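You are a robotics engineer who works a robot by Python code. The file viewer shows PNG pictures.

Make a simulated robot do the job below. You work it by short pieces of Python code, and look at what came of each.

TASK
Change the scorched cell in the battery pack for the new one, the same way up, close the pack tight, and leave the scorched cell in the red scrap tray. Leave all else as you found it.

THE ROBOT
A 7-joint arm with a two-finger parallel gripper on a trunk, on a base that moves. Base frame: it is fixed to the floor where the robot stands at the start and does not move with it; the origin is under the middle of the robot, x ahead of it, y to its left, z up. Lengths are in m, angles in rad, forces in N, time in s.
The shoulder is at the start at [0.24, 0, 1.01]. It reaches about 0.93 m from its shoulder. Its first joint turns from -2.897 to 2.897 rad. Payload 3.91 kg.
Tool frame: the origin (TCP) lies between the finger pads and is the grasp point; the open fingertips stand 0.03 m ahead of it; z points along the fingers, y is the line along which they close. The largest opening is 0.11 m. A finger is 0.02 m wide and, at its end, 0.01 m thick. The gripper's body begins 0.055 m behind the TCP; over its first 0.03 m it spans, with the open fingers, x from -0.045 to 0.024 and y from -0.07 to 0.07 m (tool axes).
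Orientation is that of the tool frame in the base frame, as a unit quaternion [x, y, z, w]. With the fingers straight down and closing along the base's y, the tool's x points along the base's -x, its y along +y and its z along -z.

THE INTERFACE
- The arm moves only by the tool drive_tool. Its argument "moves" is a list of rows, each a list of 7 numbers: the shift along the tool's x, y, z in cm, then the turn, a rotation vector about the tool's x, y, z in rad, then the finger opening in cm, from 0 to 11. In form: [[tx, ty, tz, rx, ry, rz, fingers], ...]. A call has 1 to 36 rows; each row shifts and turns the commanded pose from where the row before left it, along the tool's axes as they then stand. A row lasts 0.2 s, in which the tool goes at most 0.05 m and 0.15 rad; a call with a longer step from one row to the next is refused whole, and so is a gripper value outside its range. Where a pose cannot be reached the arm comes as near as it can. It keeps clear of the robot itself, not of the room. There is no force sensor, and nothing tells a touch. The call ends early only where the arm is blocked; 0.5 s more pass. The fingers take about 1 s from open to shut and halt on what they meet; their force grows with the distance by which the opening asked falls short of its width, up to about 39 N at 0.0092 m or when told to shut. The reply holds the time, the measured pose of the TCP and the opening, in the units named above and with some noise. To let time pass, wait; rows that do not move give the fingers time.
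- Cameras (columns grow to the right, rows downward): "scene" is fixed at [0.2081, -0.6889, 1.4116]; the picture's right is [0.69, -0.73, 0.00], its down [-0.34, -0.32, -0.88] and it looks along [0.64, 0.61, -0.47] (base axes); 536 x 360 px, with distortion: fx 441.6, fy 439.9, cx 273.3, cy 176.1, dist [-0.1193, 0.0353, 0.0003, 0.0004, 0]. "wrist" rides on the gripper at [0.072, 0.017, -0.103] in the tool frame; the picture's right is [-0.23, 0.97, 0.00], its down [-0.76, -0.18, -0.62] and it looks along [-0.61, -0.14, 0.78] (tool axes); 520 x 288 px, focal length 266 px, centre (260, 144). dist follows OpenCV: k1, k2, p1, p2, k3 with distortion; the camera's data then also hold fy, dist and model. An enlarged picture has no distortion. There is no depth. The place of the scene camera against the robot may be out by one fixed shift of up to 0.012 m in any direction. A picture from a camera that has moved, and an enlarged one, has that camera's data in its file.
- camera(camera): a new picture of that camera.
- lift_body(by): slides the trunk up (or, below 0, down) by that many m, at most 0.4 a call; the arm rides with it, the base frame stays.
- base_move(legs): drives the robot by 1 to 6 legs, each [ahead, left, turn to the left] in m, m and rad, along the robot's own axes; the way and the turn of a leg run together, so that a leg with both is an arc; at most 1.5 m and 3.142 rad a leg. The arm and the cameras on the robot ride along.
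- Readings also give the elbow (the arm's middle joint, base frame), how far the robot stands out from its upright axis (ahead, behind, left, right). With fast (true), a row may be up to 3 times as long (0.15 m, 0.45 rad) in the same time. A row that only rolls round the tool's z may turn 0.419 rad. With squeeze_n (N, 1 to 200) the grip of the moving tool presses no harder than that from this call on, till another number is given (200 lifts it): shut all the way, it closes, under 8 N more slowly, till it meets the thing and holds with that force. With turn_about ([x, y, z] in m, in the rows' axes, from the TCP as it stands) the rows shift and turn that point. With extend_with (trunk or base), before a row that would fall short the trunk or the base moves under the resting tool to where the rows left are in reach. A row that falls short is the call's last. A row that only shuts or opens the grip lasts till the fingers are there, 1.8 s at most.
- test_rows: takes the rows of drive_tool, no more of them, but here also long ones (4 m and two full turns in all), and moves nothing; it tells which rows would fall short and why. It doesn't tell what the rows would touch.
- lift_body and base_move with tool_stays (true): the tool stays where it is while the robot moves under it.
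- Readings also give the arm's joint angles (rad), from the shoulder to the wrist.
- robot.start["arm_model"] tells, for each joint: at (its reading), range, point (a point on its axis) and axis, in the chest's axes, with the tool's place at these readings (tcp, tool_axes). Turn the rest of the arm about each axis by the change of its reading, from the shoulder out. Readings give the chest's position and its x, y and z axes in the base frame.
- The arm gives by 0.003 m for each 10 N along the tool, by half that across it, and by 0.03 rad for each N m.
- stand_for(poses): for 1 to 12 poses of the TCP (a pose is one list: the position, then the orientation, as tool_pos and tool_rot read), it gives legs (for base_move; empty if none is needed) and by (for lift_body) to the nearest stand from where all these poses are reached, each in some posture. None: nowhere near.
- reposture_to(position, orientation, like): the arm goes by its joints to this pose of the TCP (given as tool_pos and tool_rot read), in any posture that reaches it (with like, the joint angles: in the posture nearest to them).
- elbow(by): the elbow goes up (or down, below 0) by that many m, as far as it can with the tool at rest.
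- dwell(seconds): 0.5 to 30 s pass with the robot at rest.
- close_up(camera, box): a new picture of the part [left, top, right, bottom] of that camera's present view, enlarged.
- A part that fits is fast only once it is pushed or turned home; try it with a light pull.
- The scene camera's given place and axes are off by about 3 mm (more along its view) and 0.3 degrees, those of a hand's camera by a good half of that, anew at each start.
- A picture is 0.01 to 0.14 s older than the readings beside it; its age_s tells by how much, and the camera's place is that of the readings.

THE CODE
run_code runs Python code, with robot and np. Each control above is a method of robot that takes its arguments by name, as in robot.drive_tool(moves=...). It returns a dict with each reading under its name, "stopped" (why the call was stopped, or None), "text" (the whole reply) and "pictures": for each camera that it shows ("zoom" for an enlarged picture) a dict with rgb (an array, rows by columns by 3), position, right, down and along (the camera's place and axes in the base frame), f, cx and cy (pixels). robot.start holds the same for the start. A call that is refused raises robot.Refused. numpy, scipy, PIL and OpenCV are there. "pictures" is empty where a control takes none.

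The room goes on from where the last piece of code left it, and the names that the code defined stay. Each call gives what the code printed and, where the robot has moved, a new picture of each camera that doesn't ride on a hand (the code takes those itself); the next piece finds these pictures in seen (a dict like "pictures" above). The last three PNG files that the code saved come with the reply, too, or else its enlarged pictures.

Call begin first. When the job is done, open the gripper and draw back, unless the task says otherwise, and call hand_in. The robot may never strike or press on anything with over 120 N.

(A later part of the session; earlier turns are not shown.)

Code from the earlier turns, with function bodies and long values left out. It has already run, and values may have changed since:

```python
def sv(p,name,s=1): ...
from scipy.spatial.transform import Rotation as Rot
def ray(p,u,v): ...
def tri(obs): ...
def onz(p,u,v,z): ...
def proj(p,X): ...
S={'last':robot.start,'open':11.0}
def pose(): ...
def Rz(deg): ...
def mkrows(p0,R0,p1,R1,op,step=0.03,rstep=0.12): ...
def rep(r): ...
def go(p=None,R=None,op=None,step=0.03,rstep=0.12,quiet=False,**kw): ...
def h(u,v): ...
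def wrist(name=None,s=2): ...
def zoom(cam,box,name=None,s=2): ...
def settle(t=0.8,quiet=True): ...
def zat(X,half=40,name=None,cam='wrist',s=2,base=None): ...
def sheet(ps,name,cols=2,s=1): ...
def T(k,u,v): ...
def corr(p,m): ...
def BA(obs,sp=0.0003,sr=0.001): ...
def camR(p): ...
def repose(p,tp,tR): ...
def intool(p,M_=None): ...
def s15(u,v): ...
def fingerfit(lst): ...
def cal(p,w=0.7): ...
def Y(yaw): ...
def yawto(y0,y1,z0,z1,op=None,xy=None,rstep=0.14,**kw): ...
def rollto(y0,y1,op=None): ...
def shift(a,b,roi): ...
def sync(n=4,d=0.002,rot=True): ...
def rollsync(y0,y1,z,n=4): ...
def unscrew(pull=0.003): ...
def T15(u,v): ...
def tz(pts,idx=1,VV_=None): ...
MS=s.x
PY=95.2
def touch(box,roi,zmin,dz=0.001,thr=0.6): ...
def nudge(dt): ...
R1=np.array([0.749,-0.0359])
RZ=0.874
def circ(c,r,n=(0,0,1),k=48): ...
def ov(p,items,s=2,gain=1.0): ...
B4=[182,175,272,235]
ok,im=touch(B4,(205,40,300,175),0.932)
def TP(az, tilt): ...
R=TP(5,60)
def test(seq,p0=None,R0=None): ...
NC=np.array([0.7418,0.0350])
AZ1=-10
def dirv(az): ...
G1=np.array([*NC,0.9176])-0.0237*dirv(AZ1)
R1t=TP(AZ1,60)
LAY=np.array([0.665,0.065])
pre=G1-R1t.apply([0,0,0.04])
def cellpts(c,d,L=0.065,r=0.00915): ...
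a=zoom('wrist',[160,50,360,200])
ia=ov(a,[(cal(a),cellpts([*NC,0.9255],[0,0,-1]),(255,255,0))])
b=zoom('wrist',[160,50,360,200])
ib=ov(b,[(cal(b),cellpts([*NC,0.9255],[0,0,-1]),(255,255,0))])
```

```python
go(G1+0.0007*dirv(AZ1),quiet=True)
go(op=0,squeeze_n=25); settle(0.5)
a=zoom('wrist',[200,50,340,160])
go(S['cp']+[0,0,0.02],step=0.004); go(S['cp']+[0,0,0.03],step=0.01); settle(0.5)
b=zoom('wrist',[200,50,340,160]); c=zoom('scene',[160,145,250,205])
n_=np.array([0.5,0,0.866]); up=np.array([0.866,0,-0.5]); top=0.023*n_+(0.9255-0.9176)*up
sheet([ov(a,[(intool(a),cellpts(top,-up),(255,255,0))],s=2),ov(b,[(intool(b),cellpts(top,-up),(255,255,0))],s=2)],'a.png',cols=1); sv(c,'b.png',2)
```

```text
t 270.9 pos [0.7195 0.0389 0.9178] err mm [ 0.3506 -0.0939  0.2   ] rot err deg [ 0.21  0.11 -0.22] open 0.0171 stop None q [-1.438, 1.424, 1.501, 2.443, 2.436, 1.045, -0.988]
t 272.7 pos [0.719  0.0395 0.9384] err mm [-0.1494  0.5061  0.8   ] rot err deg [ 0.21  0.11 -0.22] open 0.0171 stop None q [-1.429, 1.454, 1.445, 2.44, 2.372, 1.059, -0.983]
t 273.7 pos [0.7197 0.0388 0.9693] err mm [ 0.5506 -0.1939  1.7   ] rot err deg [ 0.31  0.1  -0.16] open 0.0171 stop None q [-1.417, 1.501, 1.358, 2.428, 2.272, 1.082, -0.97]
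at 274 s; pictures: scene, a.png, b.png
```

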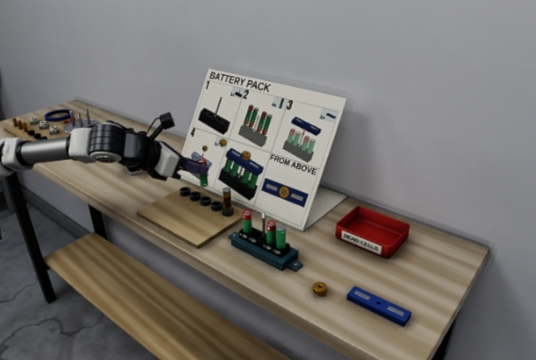

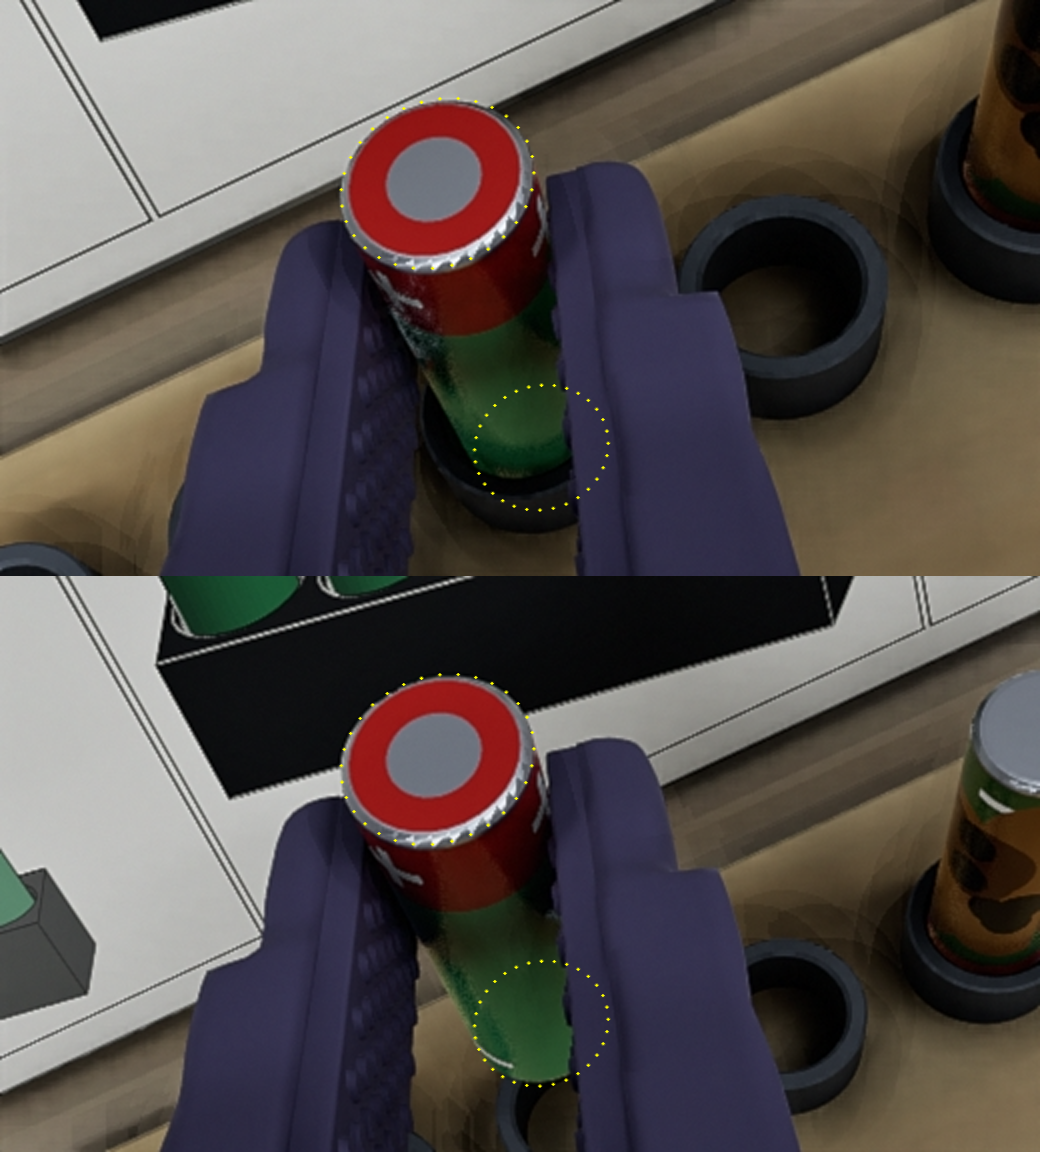

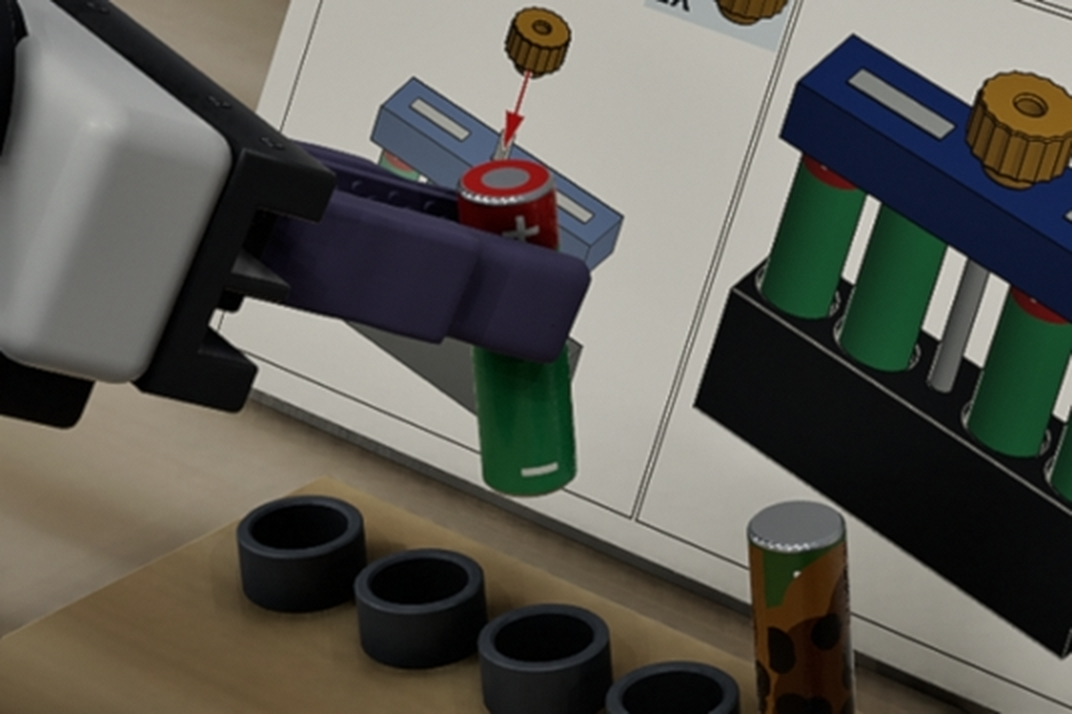

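```python
LAY=np.array([0.668,0.055]); AZ2=-85
go([0.70,0.045,1.0],step=0.02); go([0.69,0.05,1.0],TP(AZ1,0)); go([*LAY,1.0],TP(AZ2,0)); go([*LAY,0.98],TP(AZ2,-30)); print(S['last']['elbow'])
go([*LAY,0.915],step=0.02); sync(rot=False); go([*LAY,0.897],step=0.006); print(S['last']['elbow'])
a=zoom('wrist',[200,50,340,160]); B5=[130,180,220,240]; c=zoom('scene',B5,'b.png')
sheet([ov(a,[(intool(a),cellpts(top,-up),(255,255,0))],s=2)],'a.png',cols=1)
```

```text
t 274.9 pos [0.7011 0.0452 1.002 ] err mm [1.1 0.2 2. ] rot err deg [ 0.21  0.11 -0.22] open 0.0171 stop None q [-1.459, 1.545, 1.253, 2.452, 2.147, 1.103, -0.948]
t 277.3 pos [0.6907 0.0505 1.0023] err mm [0.7 0.5 2.3] rot err deg [-0.   -0.   -0.21] open 0.0171 stop None q [-1.096, 1.89, 1.309, 1.841, 1.189, 1.724, -0.639]
t 279.9 pos [0.6699 0.0564 1.0024] err mm [1.9 1.4 2.4] rot err deg [ 0.08  0.08 -0.22] open 0.0171 stop None q [-1.136, 1.838, 1.244, 1.909, 1.204, 1.777, 0.632]
t 281.3 pos [0.6697 0.0561 0.9804] err mm [1.7 1.1 0.4] rot err deg [ 0.46 -0.04 -0.06] open 0.0171 stop None q [-0.939, 2.03, 1.492, 1.944, 1.37, 1.941, 0.52]
[0.4584, 0.238, 1.175]
t 282.6 pos [0.6695 0.0563 0.9175] err mm [1.5 1.3 2.5] rot err deg [ 0.28  0.01 -0.3 ] open 0.0171 stop None q [-0.922, 1.953, 1.602, 2.004, 1.459, 1.864, 0.454]
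sync mm [0.7681 1.6105 1.8397] sd [0.2629 0.6135 0.8444] deg [ 0.1622  0.1107 -0.1242]
t 286.9 pos [0.6686 0.0547 0.8965] err mm [ 0.6 -0.3 -0.5] rot err deg [ 0.19  0.09 -0.28] open 0.0171 stop None q [-0.909, 1.929, 1.642, 2.016, 1.487, 1.84, 0.431]
[0.475, 0.2449, 1.1399]
at 287 s; pictures: scene, b.png, a.png
```

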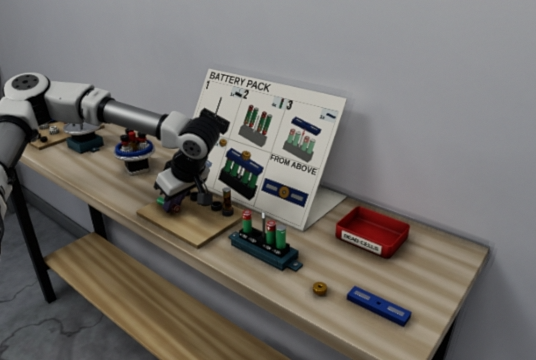

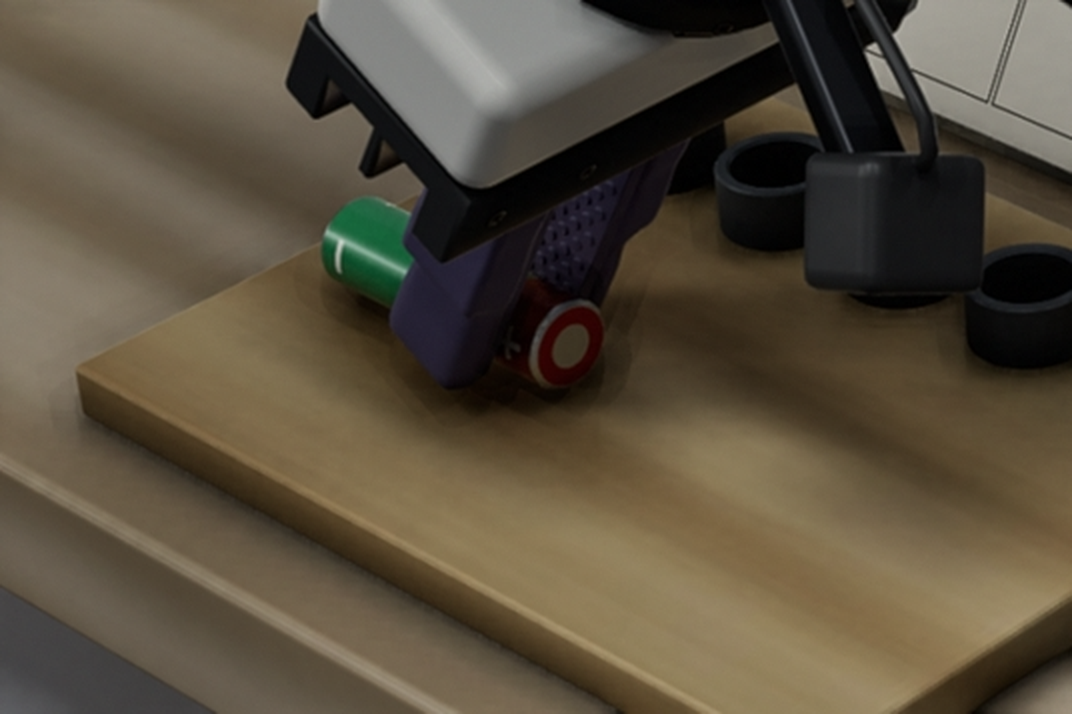

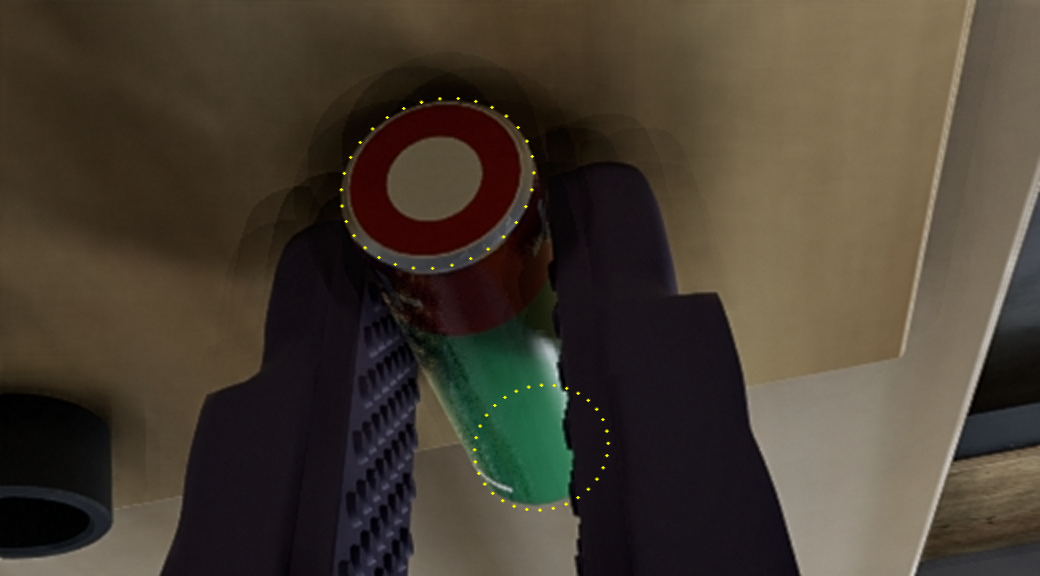

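```python
ok,im=touch(B5,(262,145,305,197),0.889); print(ok)
if ok:
    go(S['cp']+[0,0,0.0007],quiet=True); ZL=S['cp'][2]
    go(op=2.5); ims=[]
    for i in range(3):
        settle(1.0); ims.append(zoom('wrist',[200,50,340,160]))
    print(shift(ims[0],ims[1],(185,60,255,125)),shift(ims[1],ims[2],(185,60,255,125)))
    sheet(ims+[zoom('scene',B5)],'a.png')
```

```text
0.896 [0.6689, 0.0553, 0.8937] (0.46, 2.35, 0.95)
0.895 [0.6685, 0.0543, 0.894] (-2.0, 3.19, 0.98)
0.894 [0.6681, 0.056, 0.8935] (1.2, -0.13, 0.98)
True
t 289.6 pos [0.6692 0.0552 0.8946] err mm [ 1.2  0.2 -0.1] rot err deg [ 0.2   0.04 -0.12] open 0.0251 stop None q [-0.908, 1.927, 1.646, 2.016, 1.491, 1.838, 0.429]
(0.04, -0.01, 1.0) (0.01, 0.01, 1.0)
at 293 s; pictures: scene, a.png
```

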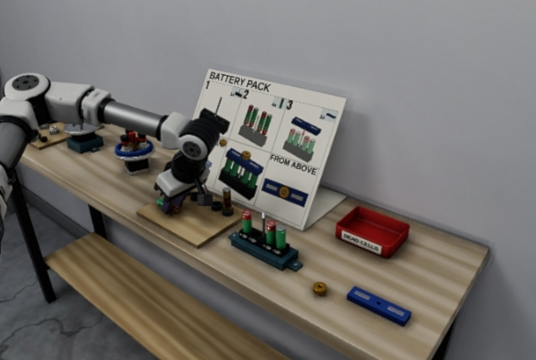

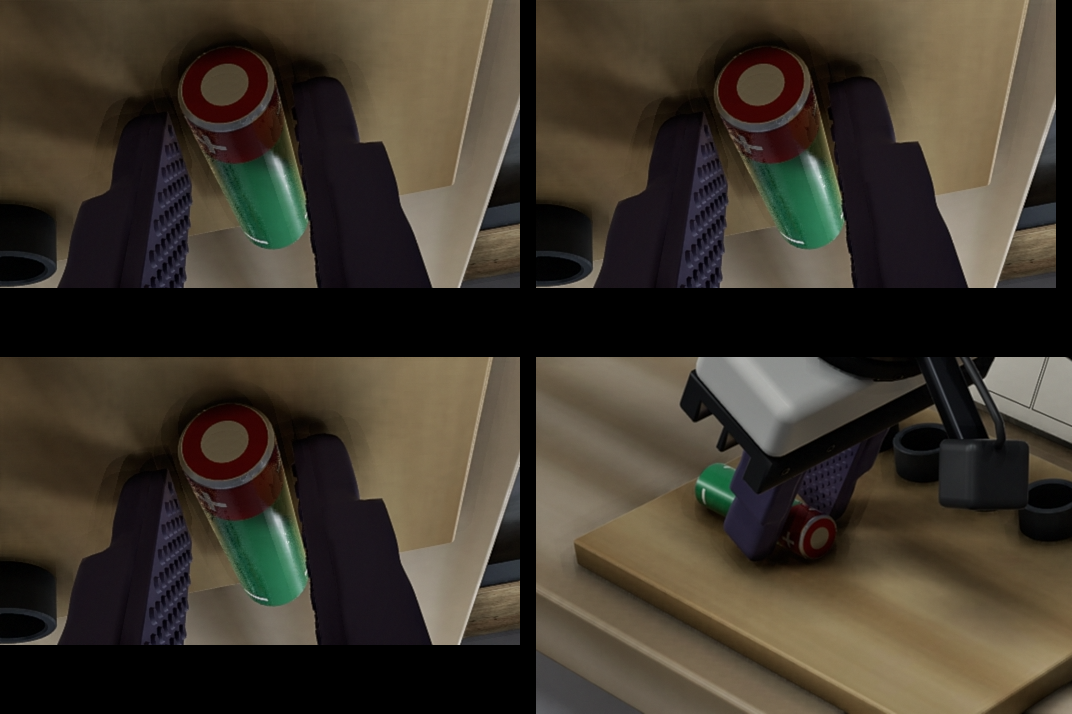

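```python
go([*LAY,ZL+0.006],op=3.6)
d2=dirv(AZ2); P2=np.array([*LAY,ZL])-0.05*d2
go(np.array([*LAY,ZL+0.008])-0.025*d2,TP(AZ2,2),rstep=0.08); go(P2+[0,0,0.008],TP(AZ2,35),rstep=0.08); print(S['last']['elbow'])
settle(0.5,False)
plus=np.array([*LAY,ZL-0.0237])+0.0079*d2
a=zoom('wrist',[180,0,360,160]); c=zoom('scene',B5,'b.png')
sheet([ov(a,[(cal(a),cellpts(plus,-d2),(255,255,0))],s=2)],'a.png',cols=1)
```

```text
t 293.5 pos [0.6685 0.0553 0.8997] err mm [ 0.5  0.3 -1. ] rot err deg [ 0.2   0.04 -0.12] open 0.0364 stop None q [-0.909, 1.936, 1.635, 2.014, 1.48, 1.843, 0.435]
t 295.4 pos [0.6658 0.0791 0.9014] err mm [-0.0211 -0.8049 -1.3   ] rot err deg [ 0.37  0.1  -0.38] open 0.0364 stop None q [-1.225, 1.724, 1.421, 2.018, 1.349, 1.616, 0.677]
t 297.4 pos [0.6645 0.1051 0.9022] err mm [ 0.8578  0.2903 -0.5   ] rot err deg [ 0.33  0.2  -0.38] open 0.0364 stop None q [-1.408, 1.422, 1.316, 1.909, 1.126, 1.518, 0.953]
[0.3326, 0.3482, 0.9688]
t 297.9 pos [0.6641 0.1055 0.902 ] err mm [ 0.4578  0.6903 -0.7   ] rot err deg [ 0.58  0.2  -0.13] open 0.0364 stop None q [-1.408, 1.422, 1.316, 1.911, 1.126, 1.518, 0.951]
at 298 s; pictures: scene, b.png, a.png
```

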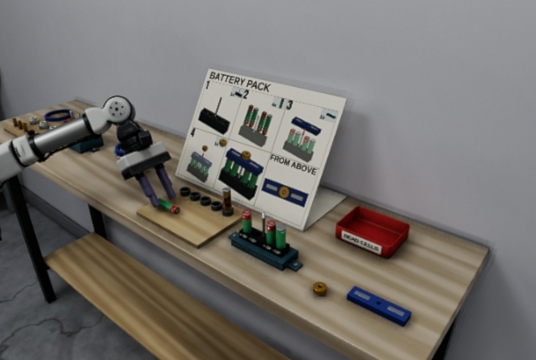

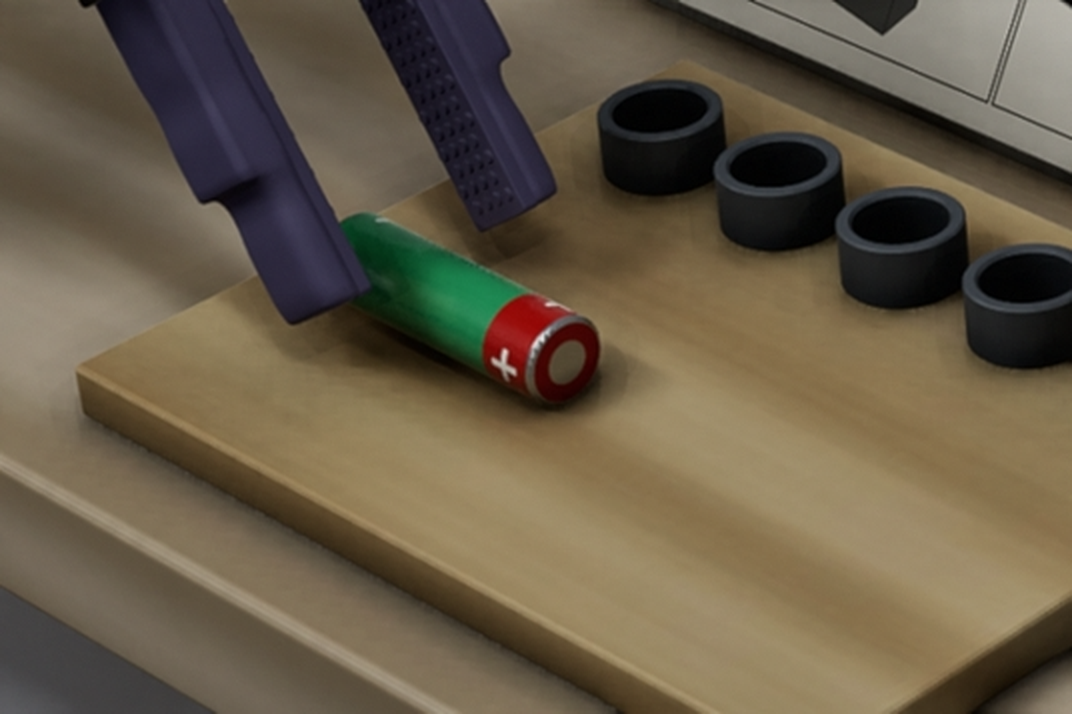

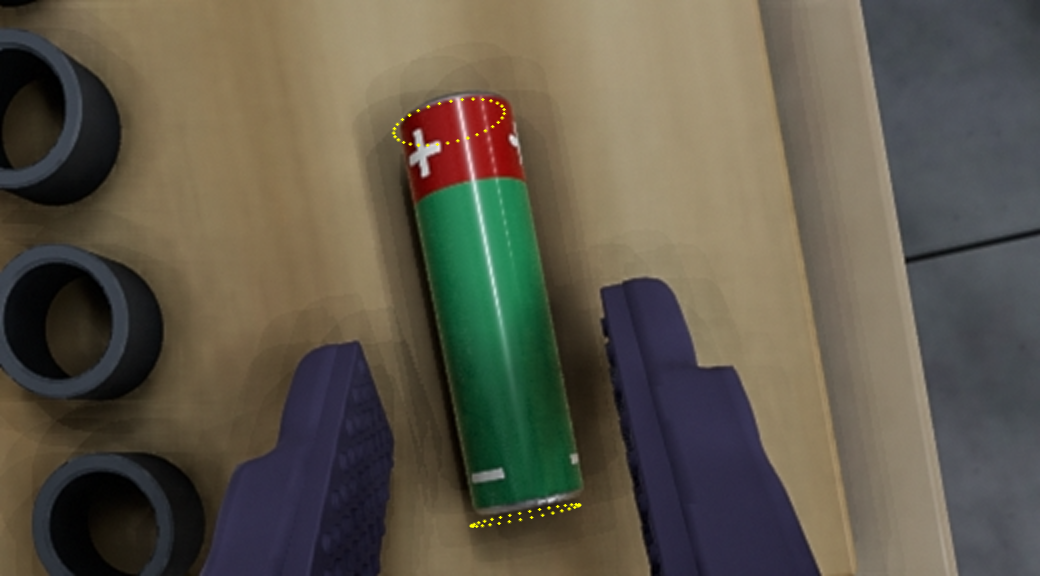

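```python
go(P2+[0,0,-0.001]+S['cR'].apply([0,0.0007,0]),step=0.003); settle(0.5,False)
c0=zoom('scene',B5)
go(op=0,squeeze_n=25); settle(0.5); a=zoom('wrist',[180,0,360,160]); c1=zoom('scene',B5)
go(S['cp']+[0,0,0.015],step=0.005); settle(0.5); b=zoom('wrist',[180,0,360,160]); c2=zoom('scene',B5)
t=np.radians(35); n2=np.array([-np.sin(t),0,np.cos(t)]); u2=np.array([np.cos(t),0,np.sin(t)]); plus2=0.0227*n2+0.059*u2
sheet([ov(a,[(intool(a),cellpts(plus2,-u2),(255,255,0))]),ov(b,[(intool(b),cellpts(plus2,-u2),(255,255,0))])],'a.png',cols=1); sheet([c0,c1,c2],'b.png')
```

```text
t 298.9 pos [0.6624 0.1054 0.8944] err mm [-0.5449  0.6513  0.7   ] rot err deg [ 0.58  0.2  -0.13] open 0.0364 stop None q [-1.415, 1.41, 1.332, 1.918, 1.14, 1.511, 0.958]
t 299.4 pos [0.6624 0.1054 0.8945] err mm [-0.5449  0.6513  0.8   ] rot err deg [ 0.58  0.2  -0.13] open 0.0364 stop None q [-1.415, 1.41, 1.33, 1.918, 1.14, 1.511, 0.958]
t 300.9 pos [0.6624 0.1054 0.8946] err mm [-0.5449  0.6513  0.9   ] rot err deg [ 0.58  0.2  -0.13] open 0.0169 stop None q [-1.415, 1.41, 1.33, 1.918, 1.14, 1.511, 0.958]
t 302.4 pos [0.6635 0.1038 0.9079] err mm [ 0.5551 -0.9487 -0.8   ] rot err deg [ 0.58  0.2  -0.13] open 0.0169 stop None q [-1.407, 1.429, 1.307, 1.911, 1.119, 1.524, 0.944]
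at 303 s; pictures: scene, a.png, b.png
```

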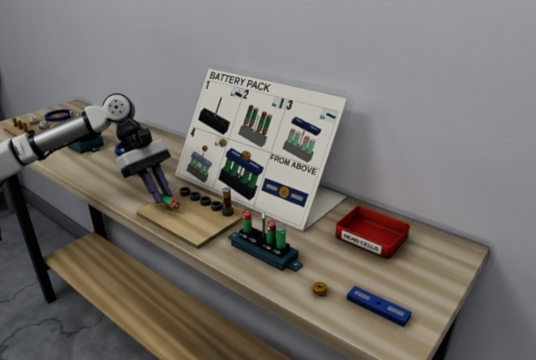

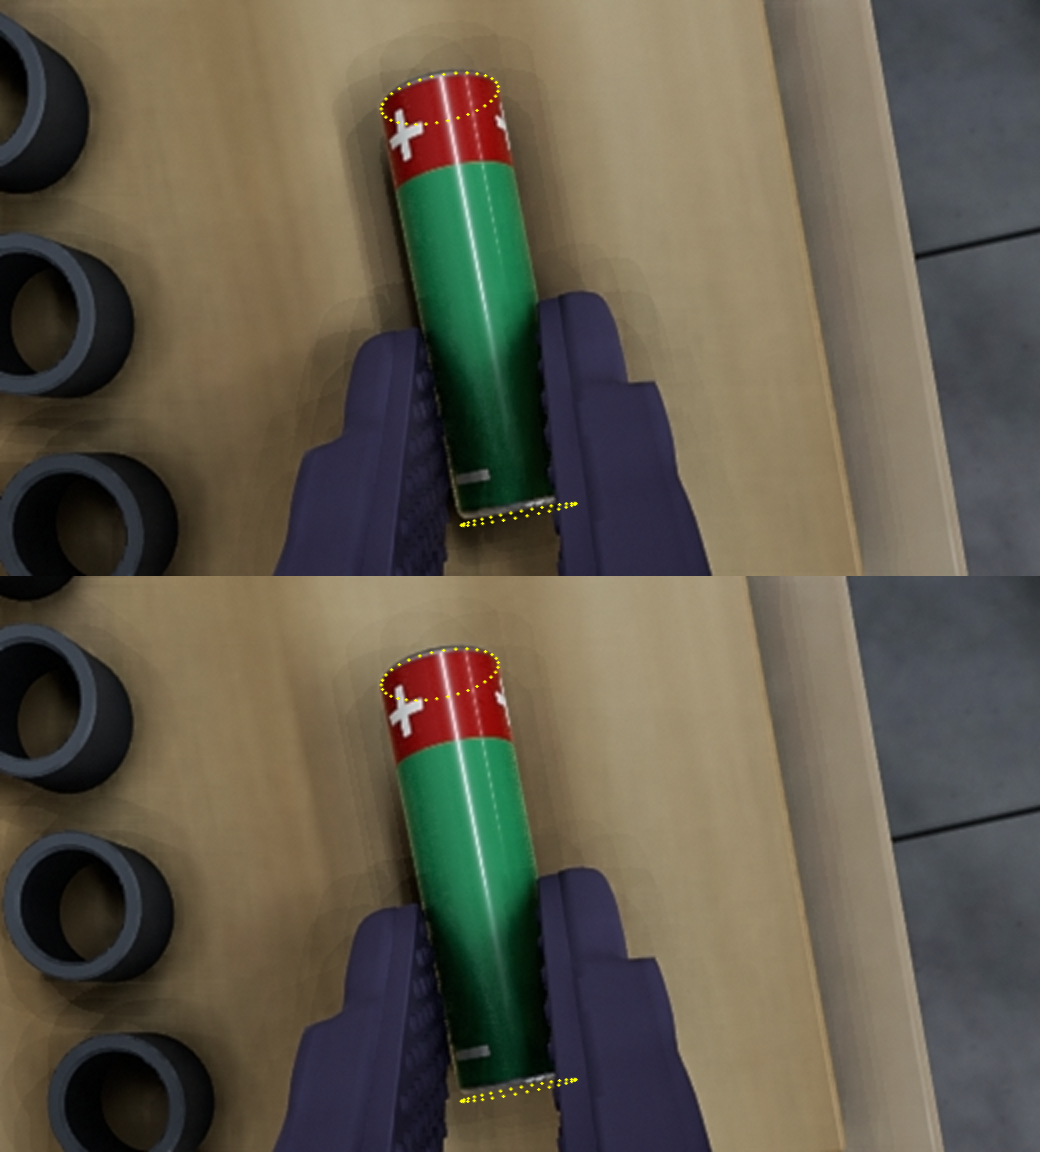

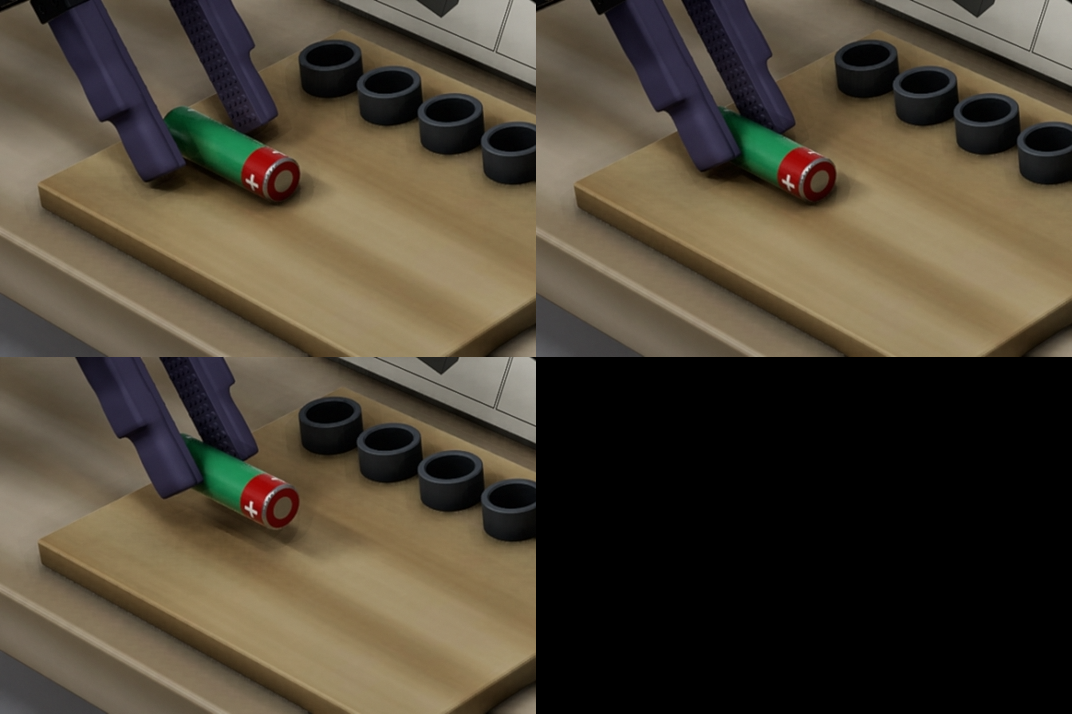

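```python
R3=np.array([0.7426,0.0353]); AZ3=-180; R3t=TP(AZ3,-55); print(R3t.apply(u2),R3t.apply(n2))
go([0.665,0.09,1.02],step=0.025); go([0.68,0.06,1.02],TP(AZ2,0)); go([0.68,0.05,1.02],TP(AZ3,0)); go([0.71,0.04,1.01],R3t); print(S['last']['elbow'])
H=lambda z: np.array([*R3,z])-R3t.apply(plus2)
go(H(0.90),step=0.02); sync(rot=False); go(H(0.879),step=0.007); settle(0.5,False)
def look(Rc,plus_t,u_t,zr=RZ,r=0.0129):
    a=zat([*Rc,zr+0.015],half=45); b=zat([*Rc,zr+0.02],half=30,cam='scene',base=corr(seen['scene'],MS))
    ia=ov(a,[(cal(a),circ([*Rc,zr],r),(255,255,0)),(intool(a),cellpts(plus_t,-u_t),(0,255,255))],gain=1.4)
    ib=ov(b,[(corr(b,MS),circ([*Rc,zr],r),(255,255,0)),(corr(b,MS),cellpts(S['cp']+S['cR'].apply(plus_t),-S['cR'].apply(u_t)),(0,255,255))],gain=1.4)
    sv({'rgb':ia},'a.png'); sv({'rgb':ib},'b.png'); return a,b
a,b=look(R3,plus2,u2)
```

```text
[-0.  0. -1.] [1. 0. 0.]
t 304.3 pos [0.6662 0.0903 1.0202] err mm [1.2 0.3 0.2] rot err deg [ 0.58  0.2  -0.13] open 0.0169 stop None q [-1.326, 1.59, 1.129, 1.826, 0.949, 1.611, 0.84]
t 305.9 pos [0.6823 0.0588 1.0181] err mm [ 2.3 -1.2 -1.9] rot err deg [ 0.24  0.09 -0.38] open 0.0169 stop None q [-1.127, 1.918, 1.276, 1.84, 1.154, 1.749, 0.688]
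t 309.0 pos [0.6816 0.0499 1.019 ] err mm [ 1.6 -0.1 -1. ] rot err deg [ 0.    0.   -0.11] open 0.0169 stop None q [-1.1, 1.868, 1.248, 1.852, 1.187, 1.785, 2.302]
t 311.0 pos [0.7119 0.038  1.0092] err mm [ 1.9 -2.  -0.8] rot err deg [ 0.16  0.23 -0.3 ] open 0.0169 stop None q [-1.353, 1.702, 1.253, 2.405, 2.114, 1.255, 1.958]
[0.3519, 0.339, 1.077]
t 311.9 pos [0.7213 0.0338 0.9565] err mm [ 1.4 -1.5 -2.5] rot err deg [ 0.21  0.33 -0.15] open 0.0169 stop None q [-1.321, 1.655, 1.382, 2.414, 2.257, 1.234, 1.908]
sync mm [ 0.8919 -1.4425 -1.7675] sd [0.5184 0.7061 0.7974] deg [ 0.1876  0.383  -0.1833]
t 315.9 pos [0.7194 0.0356 0.9398] err mm [-0.5  0.3  1.8] rot err deg [ 0.16  0.33 -0.31] open 0.0169 stop None q [-1.335, 1.635, 1.429, 2.426, 2.309, 1.218, 1.899]
t 316.4 pos [0.7193 0.0356 0.94  ] err mm [-0.6  0.3  2. ] rot err deg [ 0.15  0.38 -0.05] open 0.0169 stop None q [-1.335, 1.635, 1.429, 2.426, 2.307, 1.218, 1.899]
at 316 s; pictures: scene, a.png, b.png
```

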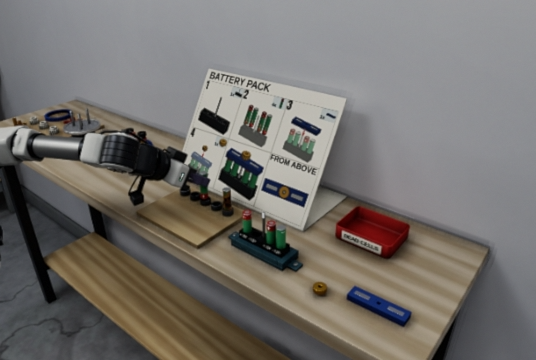

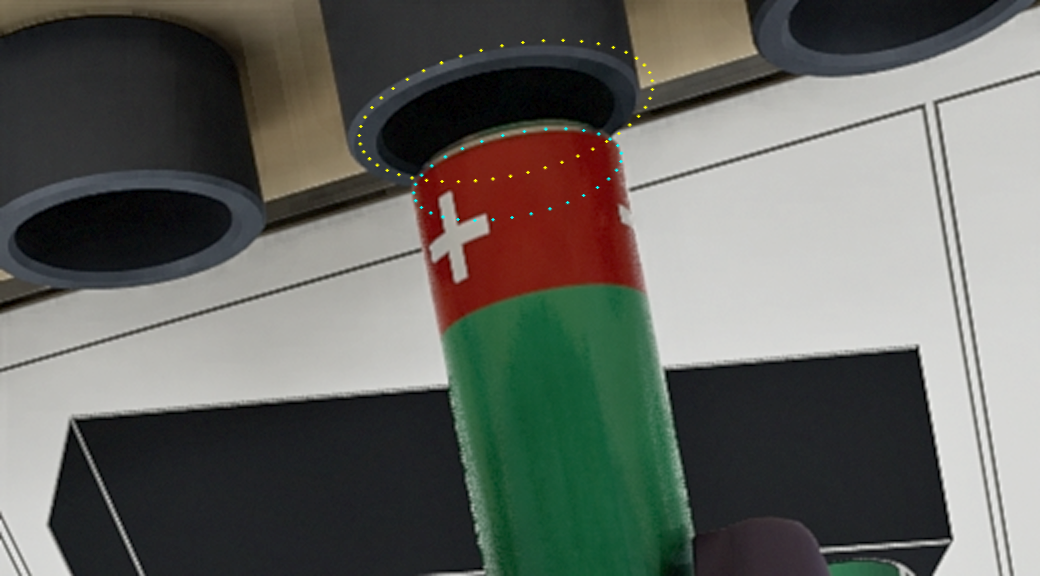

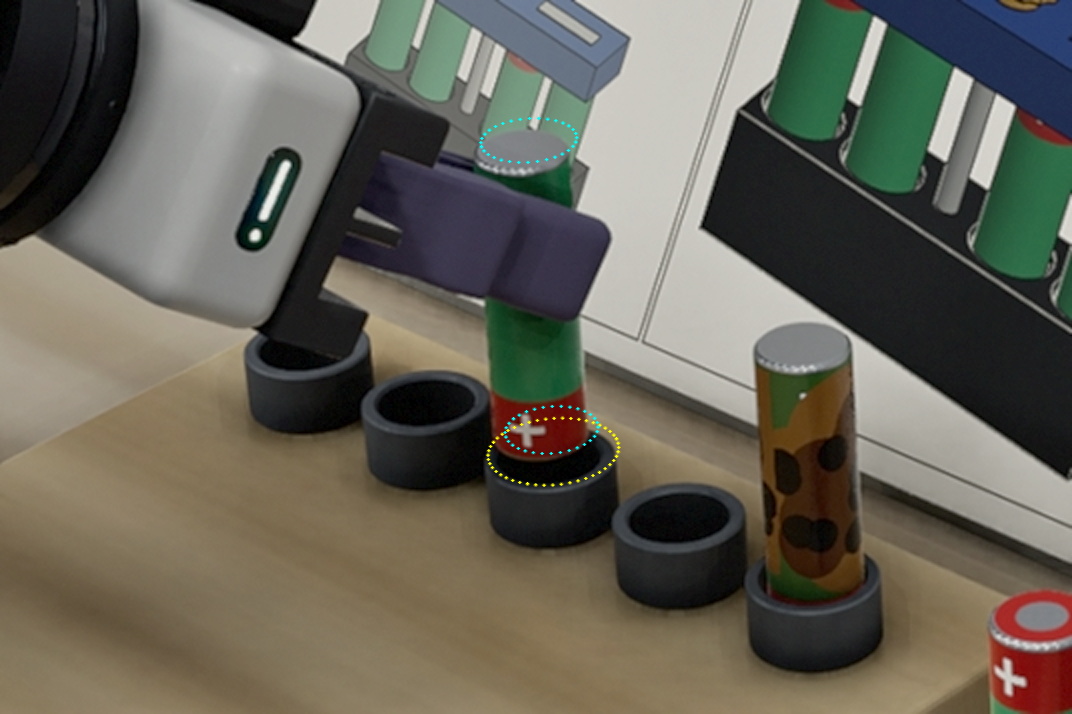

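```python
def rotabout(piv,rv_deg,dp=(0,0,0)):
    Q=Rot.from_rotvec(np.radians(rv_deg)); return go(np.array(piv)+Q.apply(S['cp']-piv)+np.array(dp),Q*S['cR'])
rotabout(np.array([*R3,0.879]),[0,-1.2,0],[0.0025,-0.0011,-0.002]); settle(0.6)
a,b=look(R3,plus2,u2)
```

```text
t 316.9 pos [0.7205 0.0347 0.9359] err mm [-0.6694  0.5     0.3883] rot err deg [ 0.16  0.25 -0.05] open 0.0169 stop None q [-1.333, 1.621, 1.447, 2.436, 2.354, 1.216, 1.881]
at 318 s; pictures: scene, a.png, b.png
```

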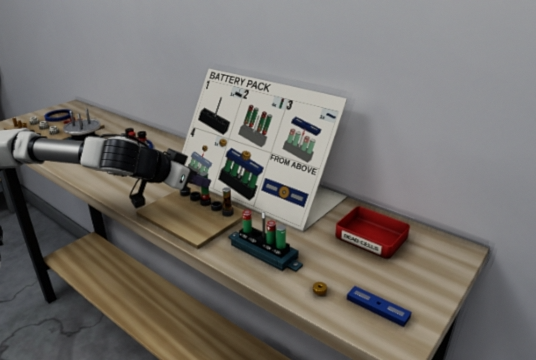

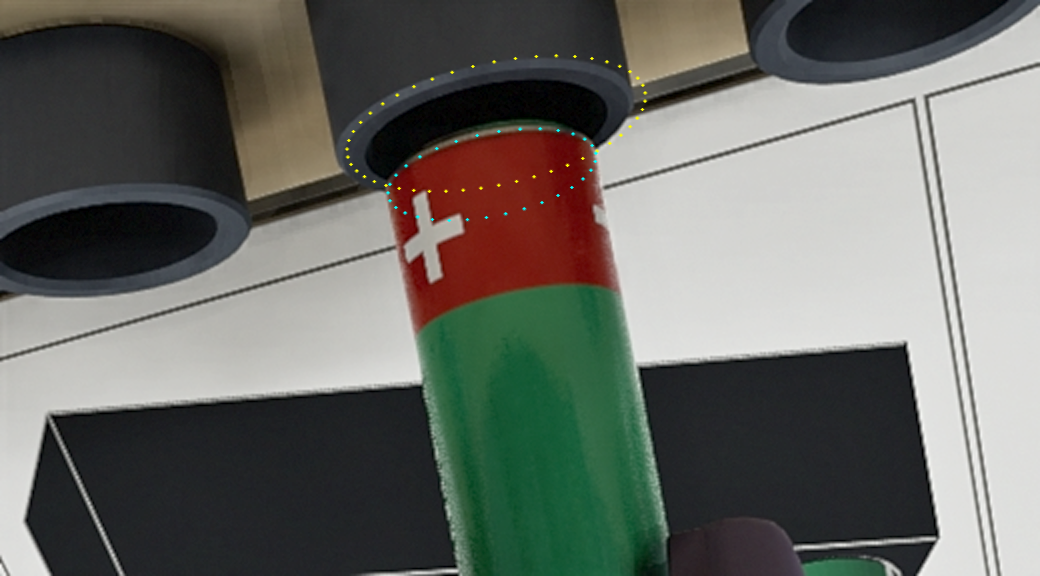

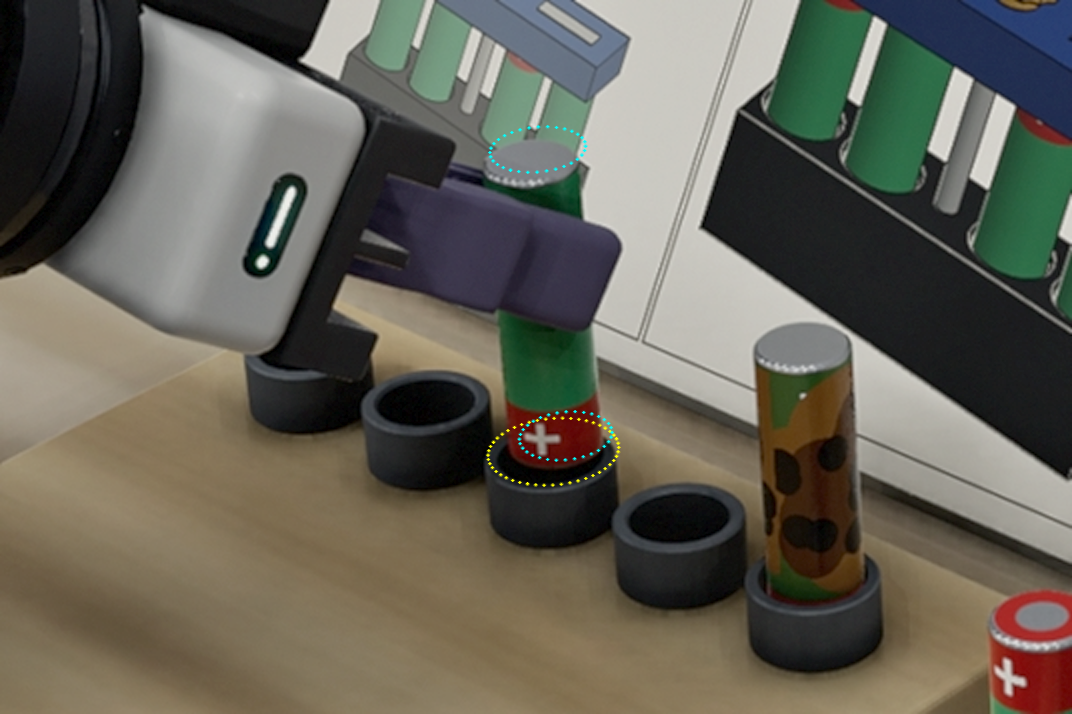

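```python
go(S['cp']+[-0.0007,0,0]); go(S['cp']+[0,0,-0.006],step=0.0015); settle(0.5,False)
a,b=look(R3,plus2,u2)
```

```text
t 317.8 pos [0.7205 0.0349 0.9363] err mm [0.0306 0.7    0.7883] rot err deg [ 0.11  0.25 -0.2 ] open 0.0169 stop None q [-1.333, 1.621, 1.445, 2.435, 2.354, 1.216, 1.881]
t 319.0 pos [0.7188 0.0343 0.9308] err mm [-1.6694  0.1     1.2883] rot err deg [ 0.16  0.41 -0.05] open 0.0169 stop None q [-1.332, 1.614, 1.464, 2.438, 2.374, 1.215, 1.876]
t 319.5 pos [0.719  0.0342 0.9308] err mm [-1.4694  0.      1.2883] rot err deg [ 0.16  0.41 -0.05] open 0.0169 stop None q [-1.332, 1.614, 1.464, 2.438, 2.374, 1.215, 1.876]
at 319 s; pictures: scene, a.png, b.png
```

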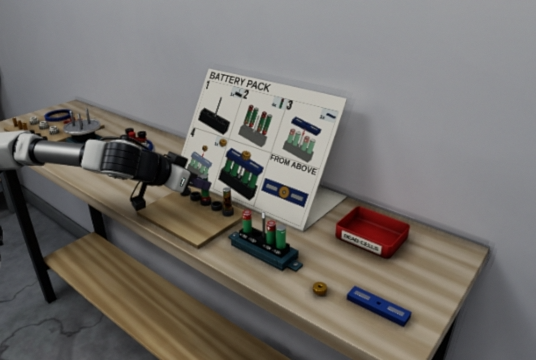

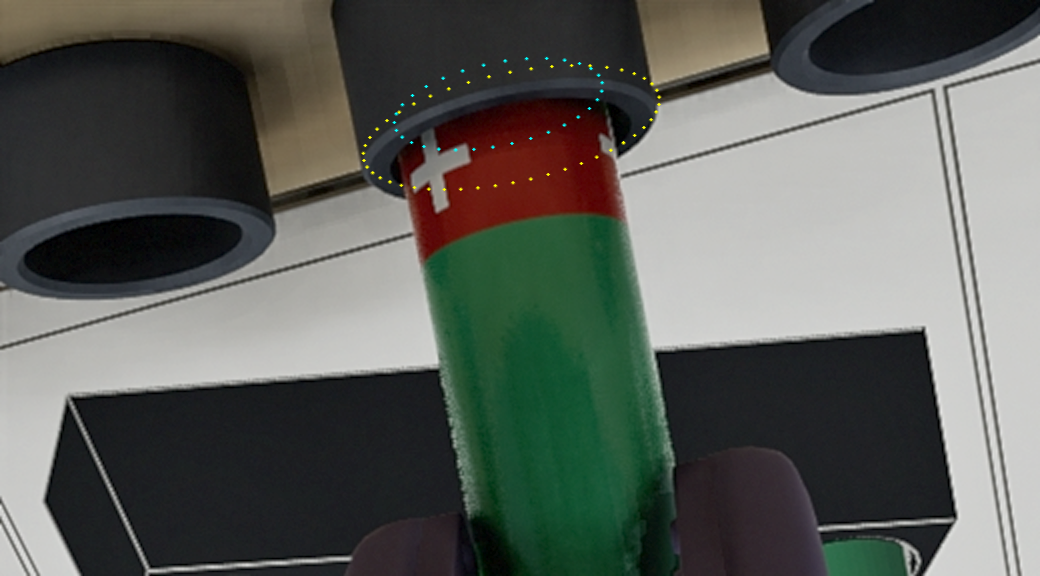

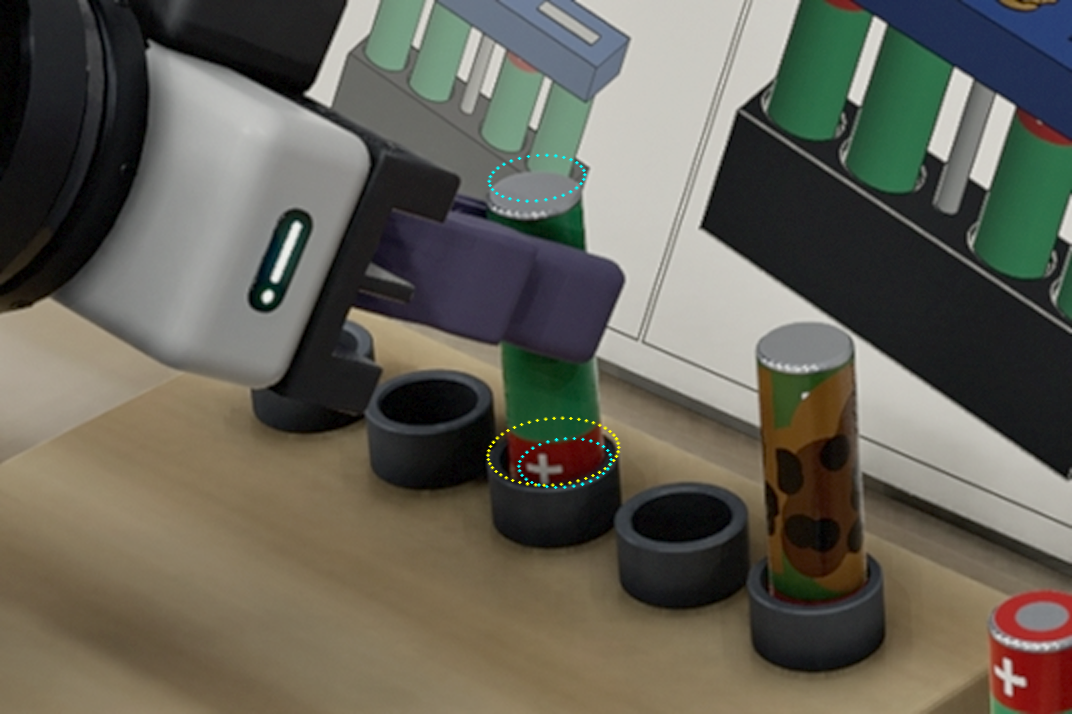

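```python
go(S['cp']+[-0.0005,0.0005,-0.004],step=0.0015)
B6=[160,160,250,220]
ok,im=touch(B6,(235,110,320,200),0.917); print(ok)
if ok:
    go(S['cp']+[0,0,0.0007],quiet=True); go(op=4.0); im2=zoom('scene',B6)
    go(S['cp']-S['cR'].apply([0,0,0.04]),step=0.01); im3=zoom('scene',B6); sheet([im,im2,im3],'a.png')
else: sv(im,'a.png',2)
```

```text
t 320.4 pos [0.7192 0.0351 0.9269] err mm [-0.7694  0.4     1.3883] rot err deg [ 0.21  0.15 -0.15] open 0.0169 stop None q [-1.337, 1.607, 1.477, 2.442, 2.389, 1.211, 1.874]
0.9245 [0.7192, 0.035, 0.9269] (0.06, 0.18, 1.0)
True
t 321.9 pos [0.7198 0.0356 0.9264] err mm [-0.1694  0.9     1.1883] rot err deg [ 0.11  0.15 -0.2 ] open 0.0398 stop None q [-1.337, 1.607, 1.477, 2.443, 2.391, 1.213, 1.871]
t 323.3 pos [0.6861 0.035  0.9488] err mm [-0.63    0.3     1.3365] rot err deg [ 0.11  0.15 -0.2 ] open 0.0398 stop None q [-1.398, 1.627, 1.395, 2.534, 2.314, 1.253, 1.869]
at 323 s; pictures: scene, a.png
```

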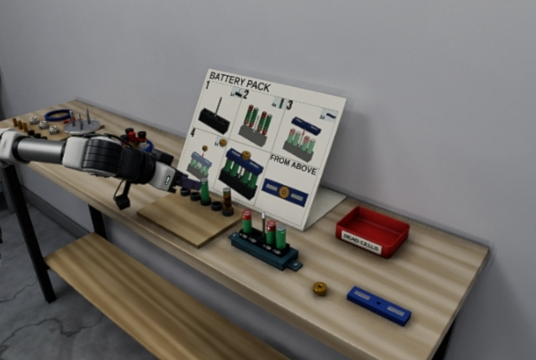

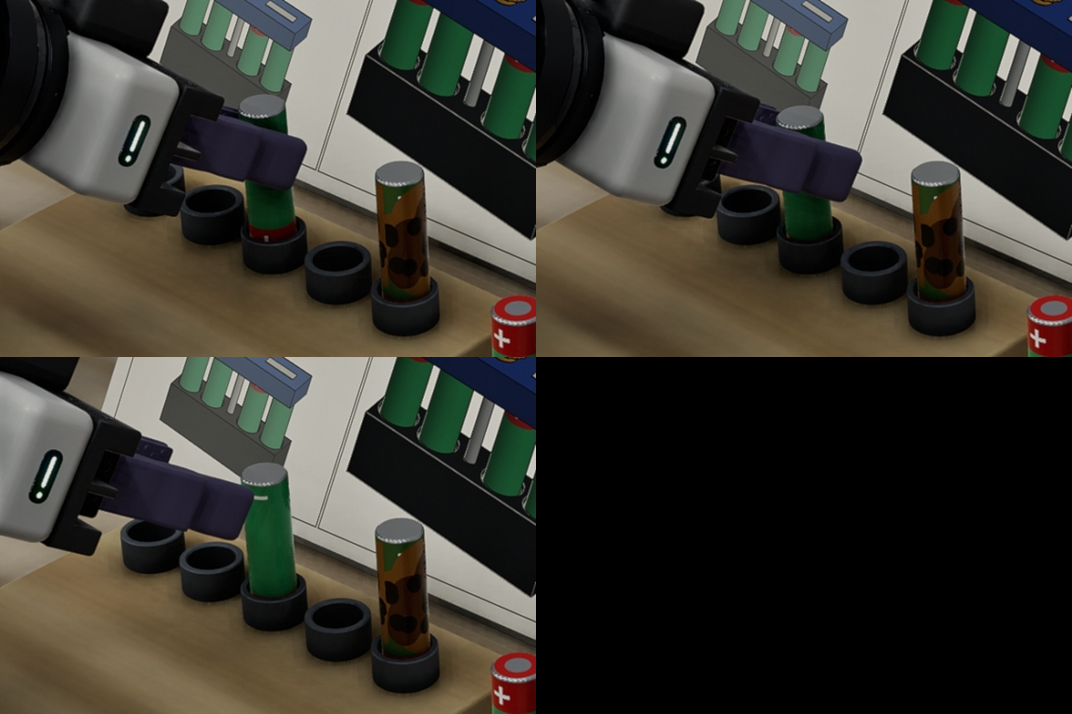

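```python
go([0.69,0.035,1.01],step=0.02); go([0.72,0.035,1.01],Y(PY-90)); go([*R3,0.99],op=5.0); sync(rot=True)
NV=[]
for yw in [PY-90,PY,PY+90]:
    go([*R3,0.975],Y(yw),rstep=0.14); settle(0.6); NV.append((None,zat([*R3,0.91],half=40)))
go([*R3,0.975],Y(PY),rstep=0.14); settle(0.6); NV.append((None,zat([*R3,0.91],half=40)))
sheet([v[1] for v in NV],'a.png',s=1.5)
```

```text
t 324.5 pos [0.6903 0.0363 1.0116] err mm [0.3 1.3 1.6] rot err deg [ 0.16  0.25 -0.05] open 0.0398 stop None q [-1.393, 1.716, 1.211, 2.466, 2.096, 1.265, 1.927]
t 326.8 pos [0.7199 0.036  1.0111] err mm [-0.1  1.   1.1] rot err deg [-0.01  0.23 -0.27] open 0.0398 stop None q [-0.995, 1.888, 1.312, 1.721, 1.208, 1.768, 2.251]
t 327.8 pos [0.7431 0.0353 0.9921] err mm [0.5 0.  2.1] rot err deg [-0.02  0.34 -0.27] open 0.0501 stop None q [-0.948, 1.862, 1.36, 1.662, 1.253, 1.747, 2.285]
sync mm [0.7144 0.5448 1.5971] sd [0.5623 0.7212 0.7567] deg [-0.0452  0.2282 -0.3306]
t 331.9 pos [0.7411 0.0361 0.9753] err mm [-1.5  0.8  0.3] rot err deg [ 0.35 -0.21  0.19] open 0.0501 stop None q [-0.958, 1.843, 1.379, 1.698, 1.279, 1.721, 2.26]
t 335.3 pos [0.7414 0.0348 0.974 ] err mm [-1.2 -0.5 -1. ] rot err deg [0.32 0.01 0.23] open 0.0501 stop None q [-0.969, 1.946, 1.468, 1.689, 1.189, 1.628, 0.723]
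t 338.8 pos [0.7418 0.0366 0.9752] err mm [-0.8  1.3  0.2] rot err deg [-0.01  0.11  0.53] open 0.0501 stop None q [-0.974, 1.953, 1.471, 1.691, 1.178, 1.62, -0.843]
t 342.1 pos [0.7416 0.0362 0.9749] err mm [-1.   0.9 -0.1] rot err deg [-0.16 -0.01  0.07] open 0.0501 stop None q [-0.951, 1.81, 1.347, 1.693, 1.302, 1.754, 0.684]
at 343 s; pictures: scene, a.png
```

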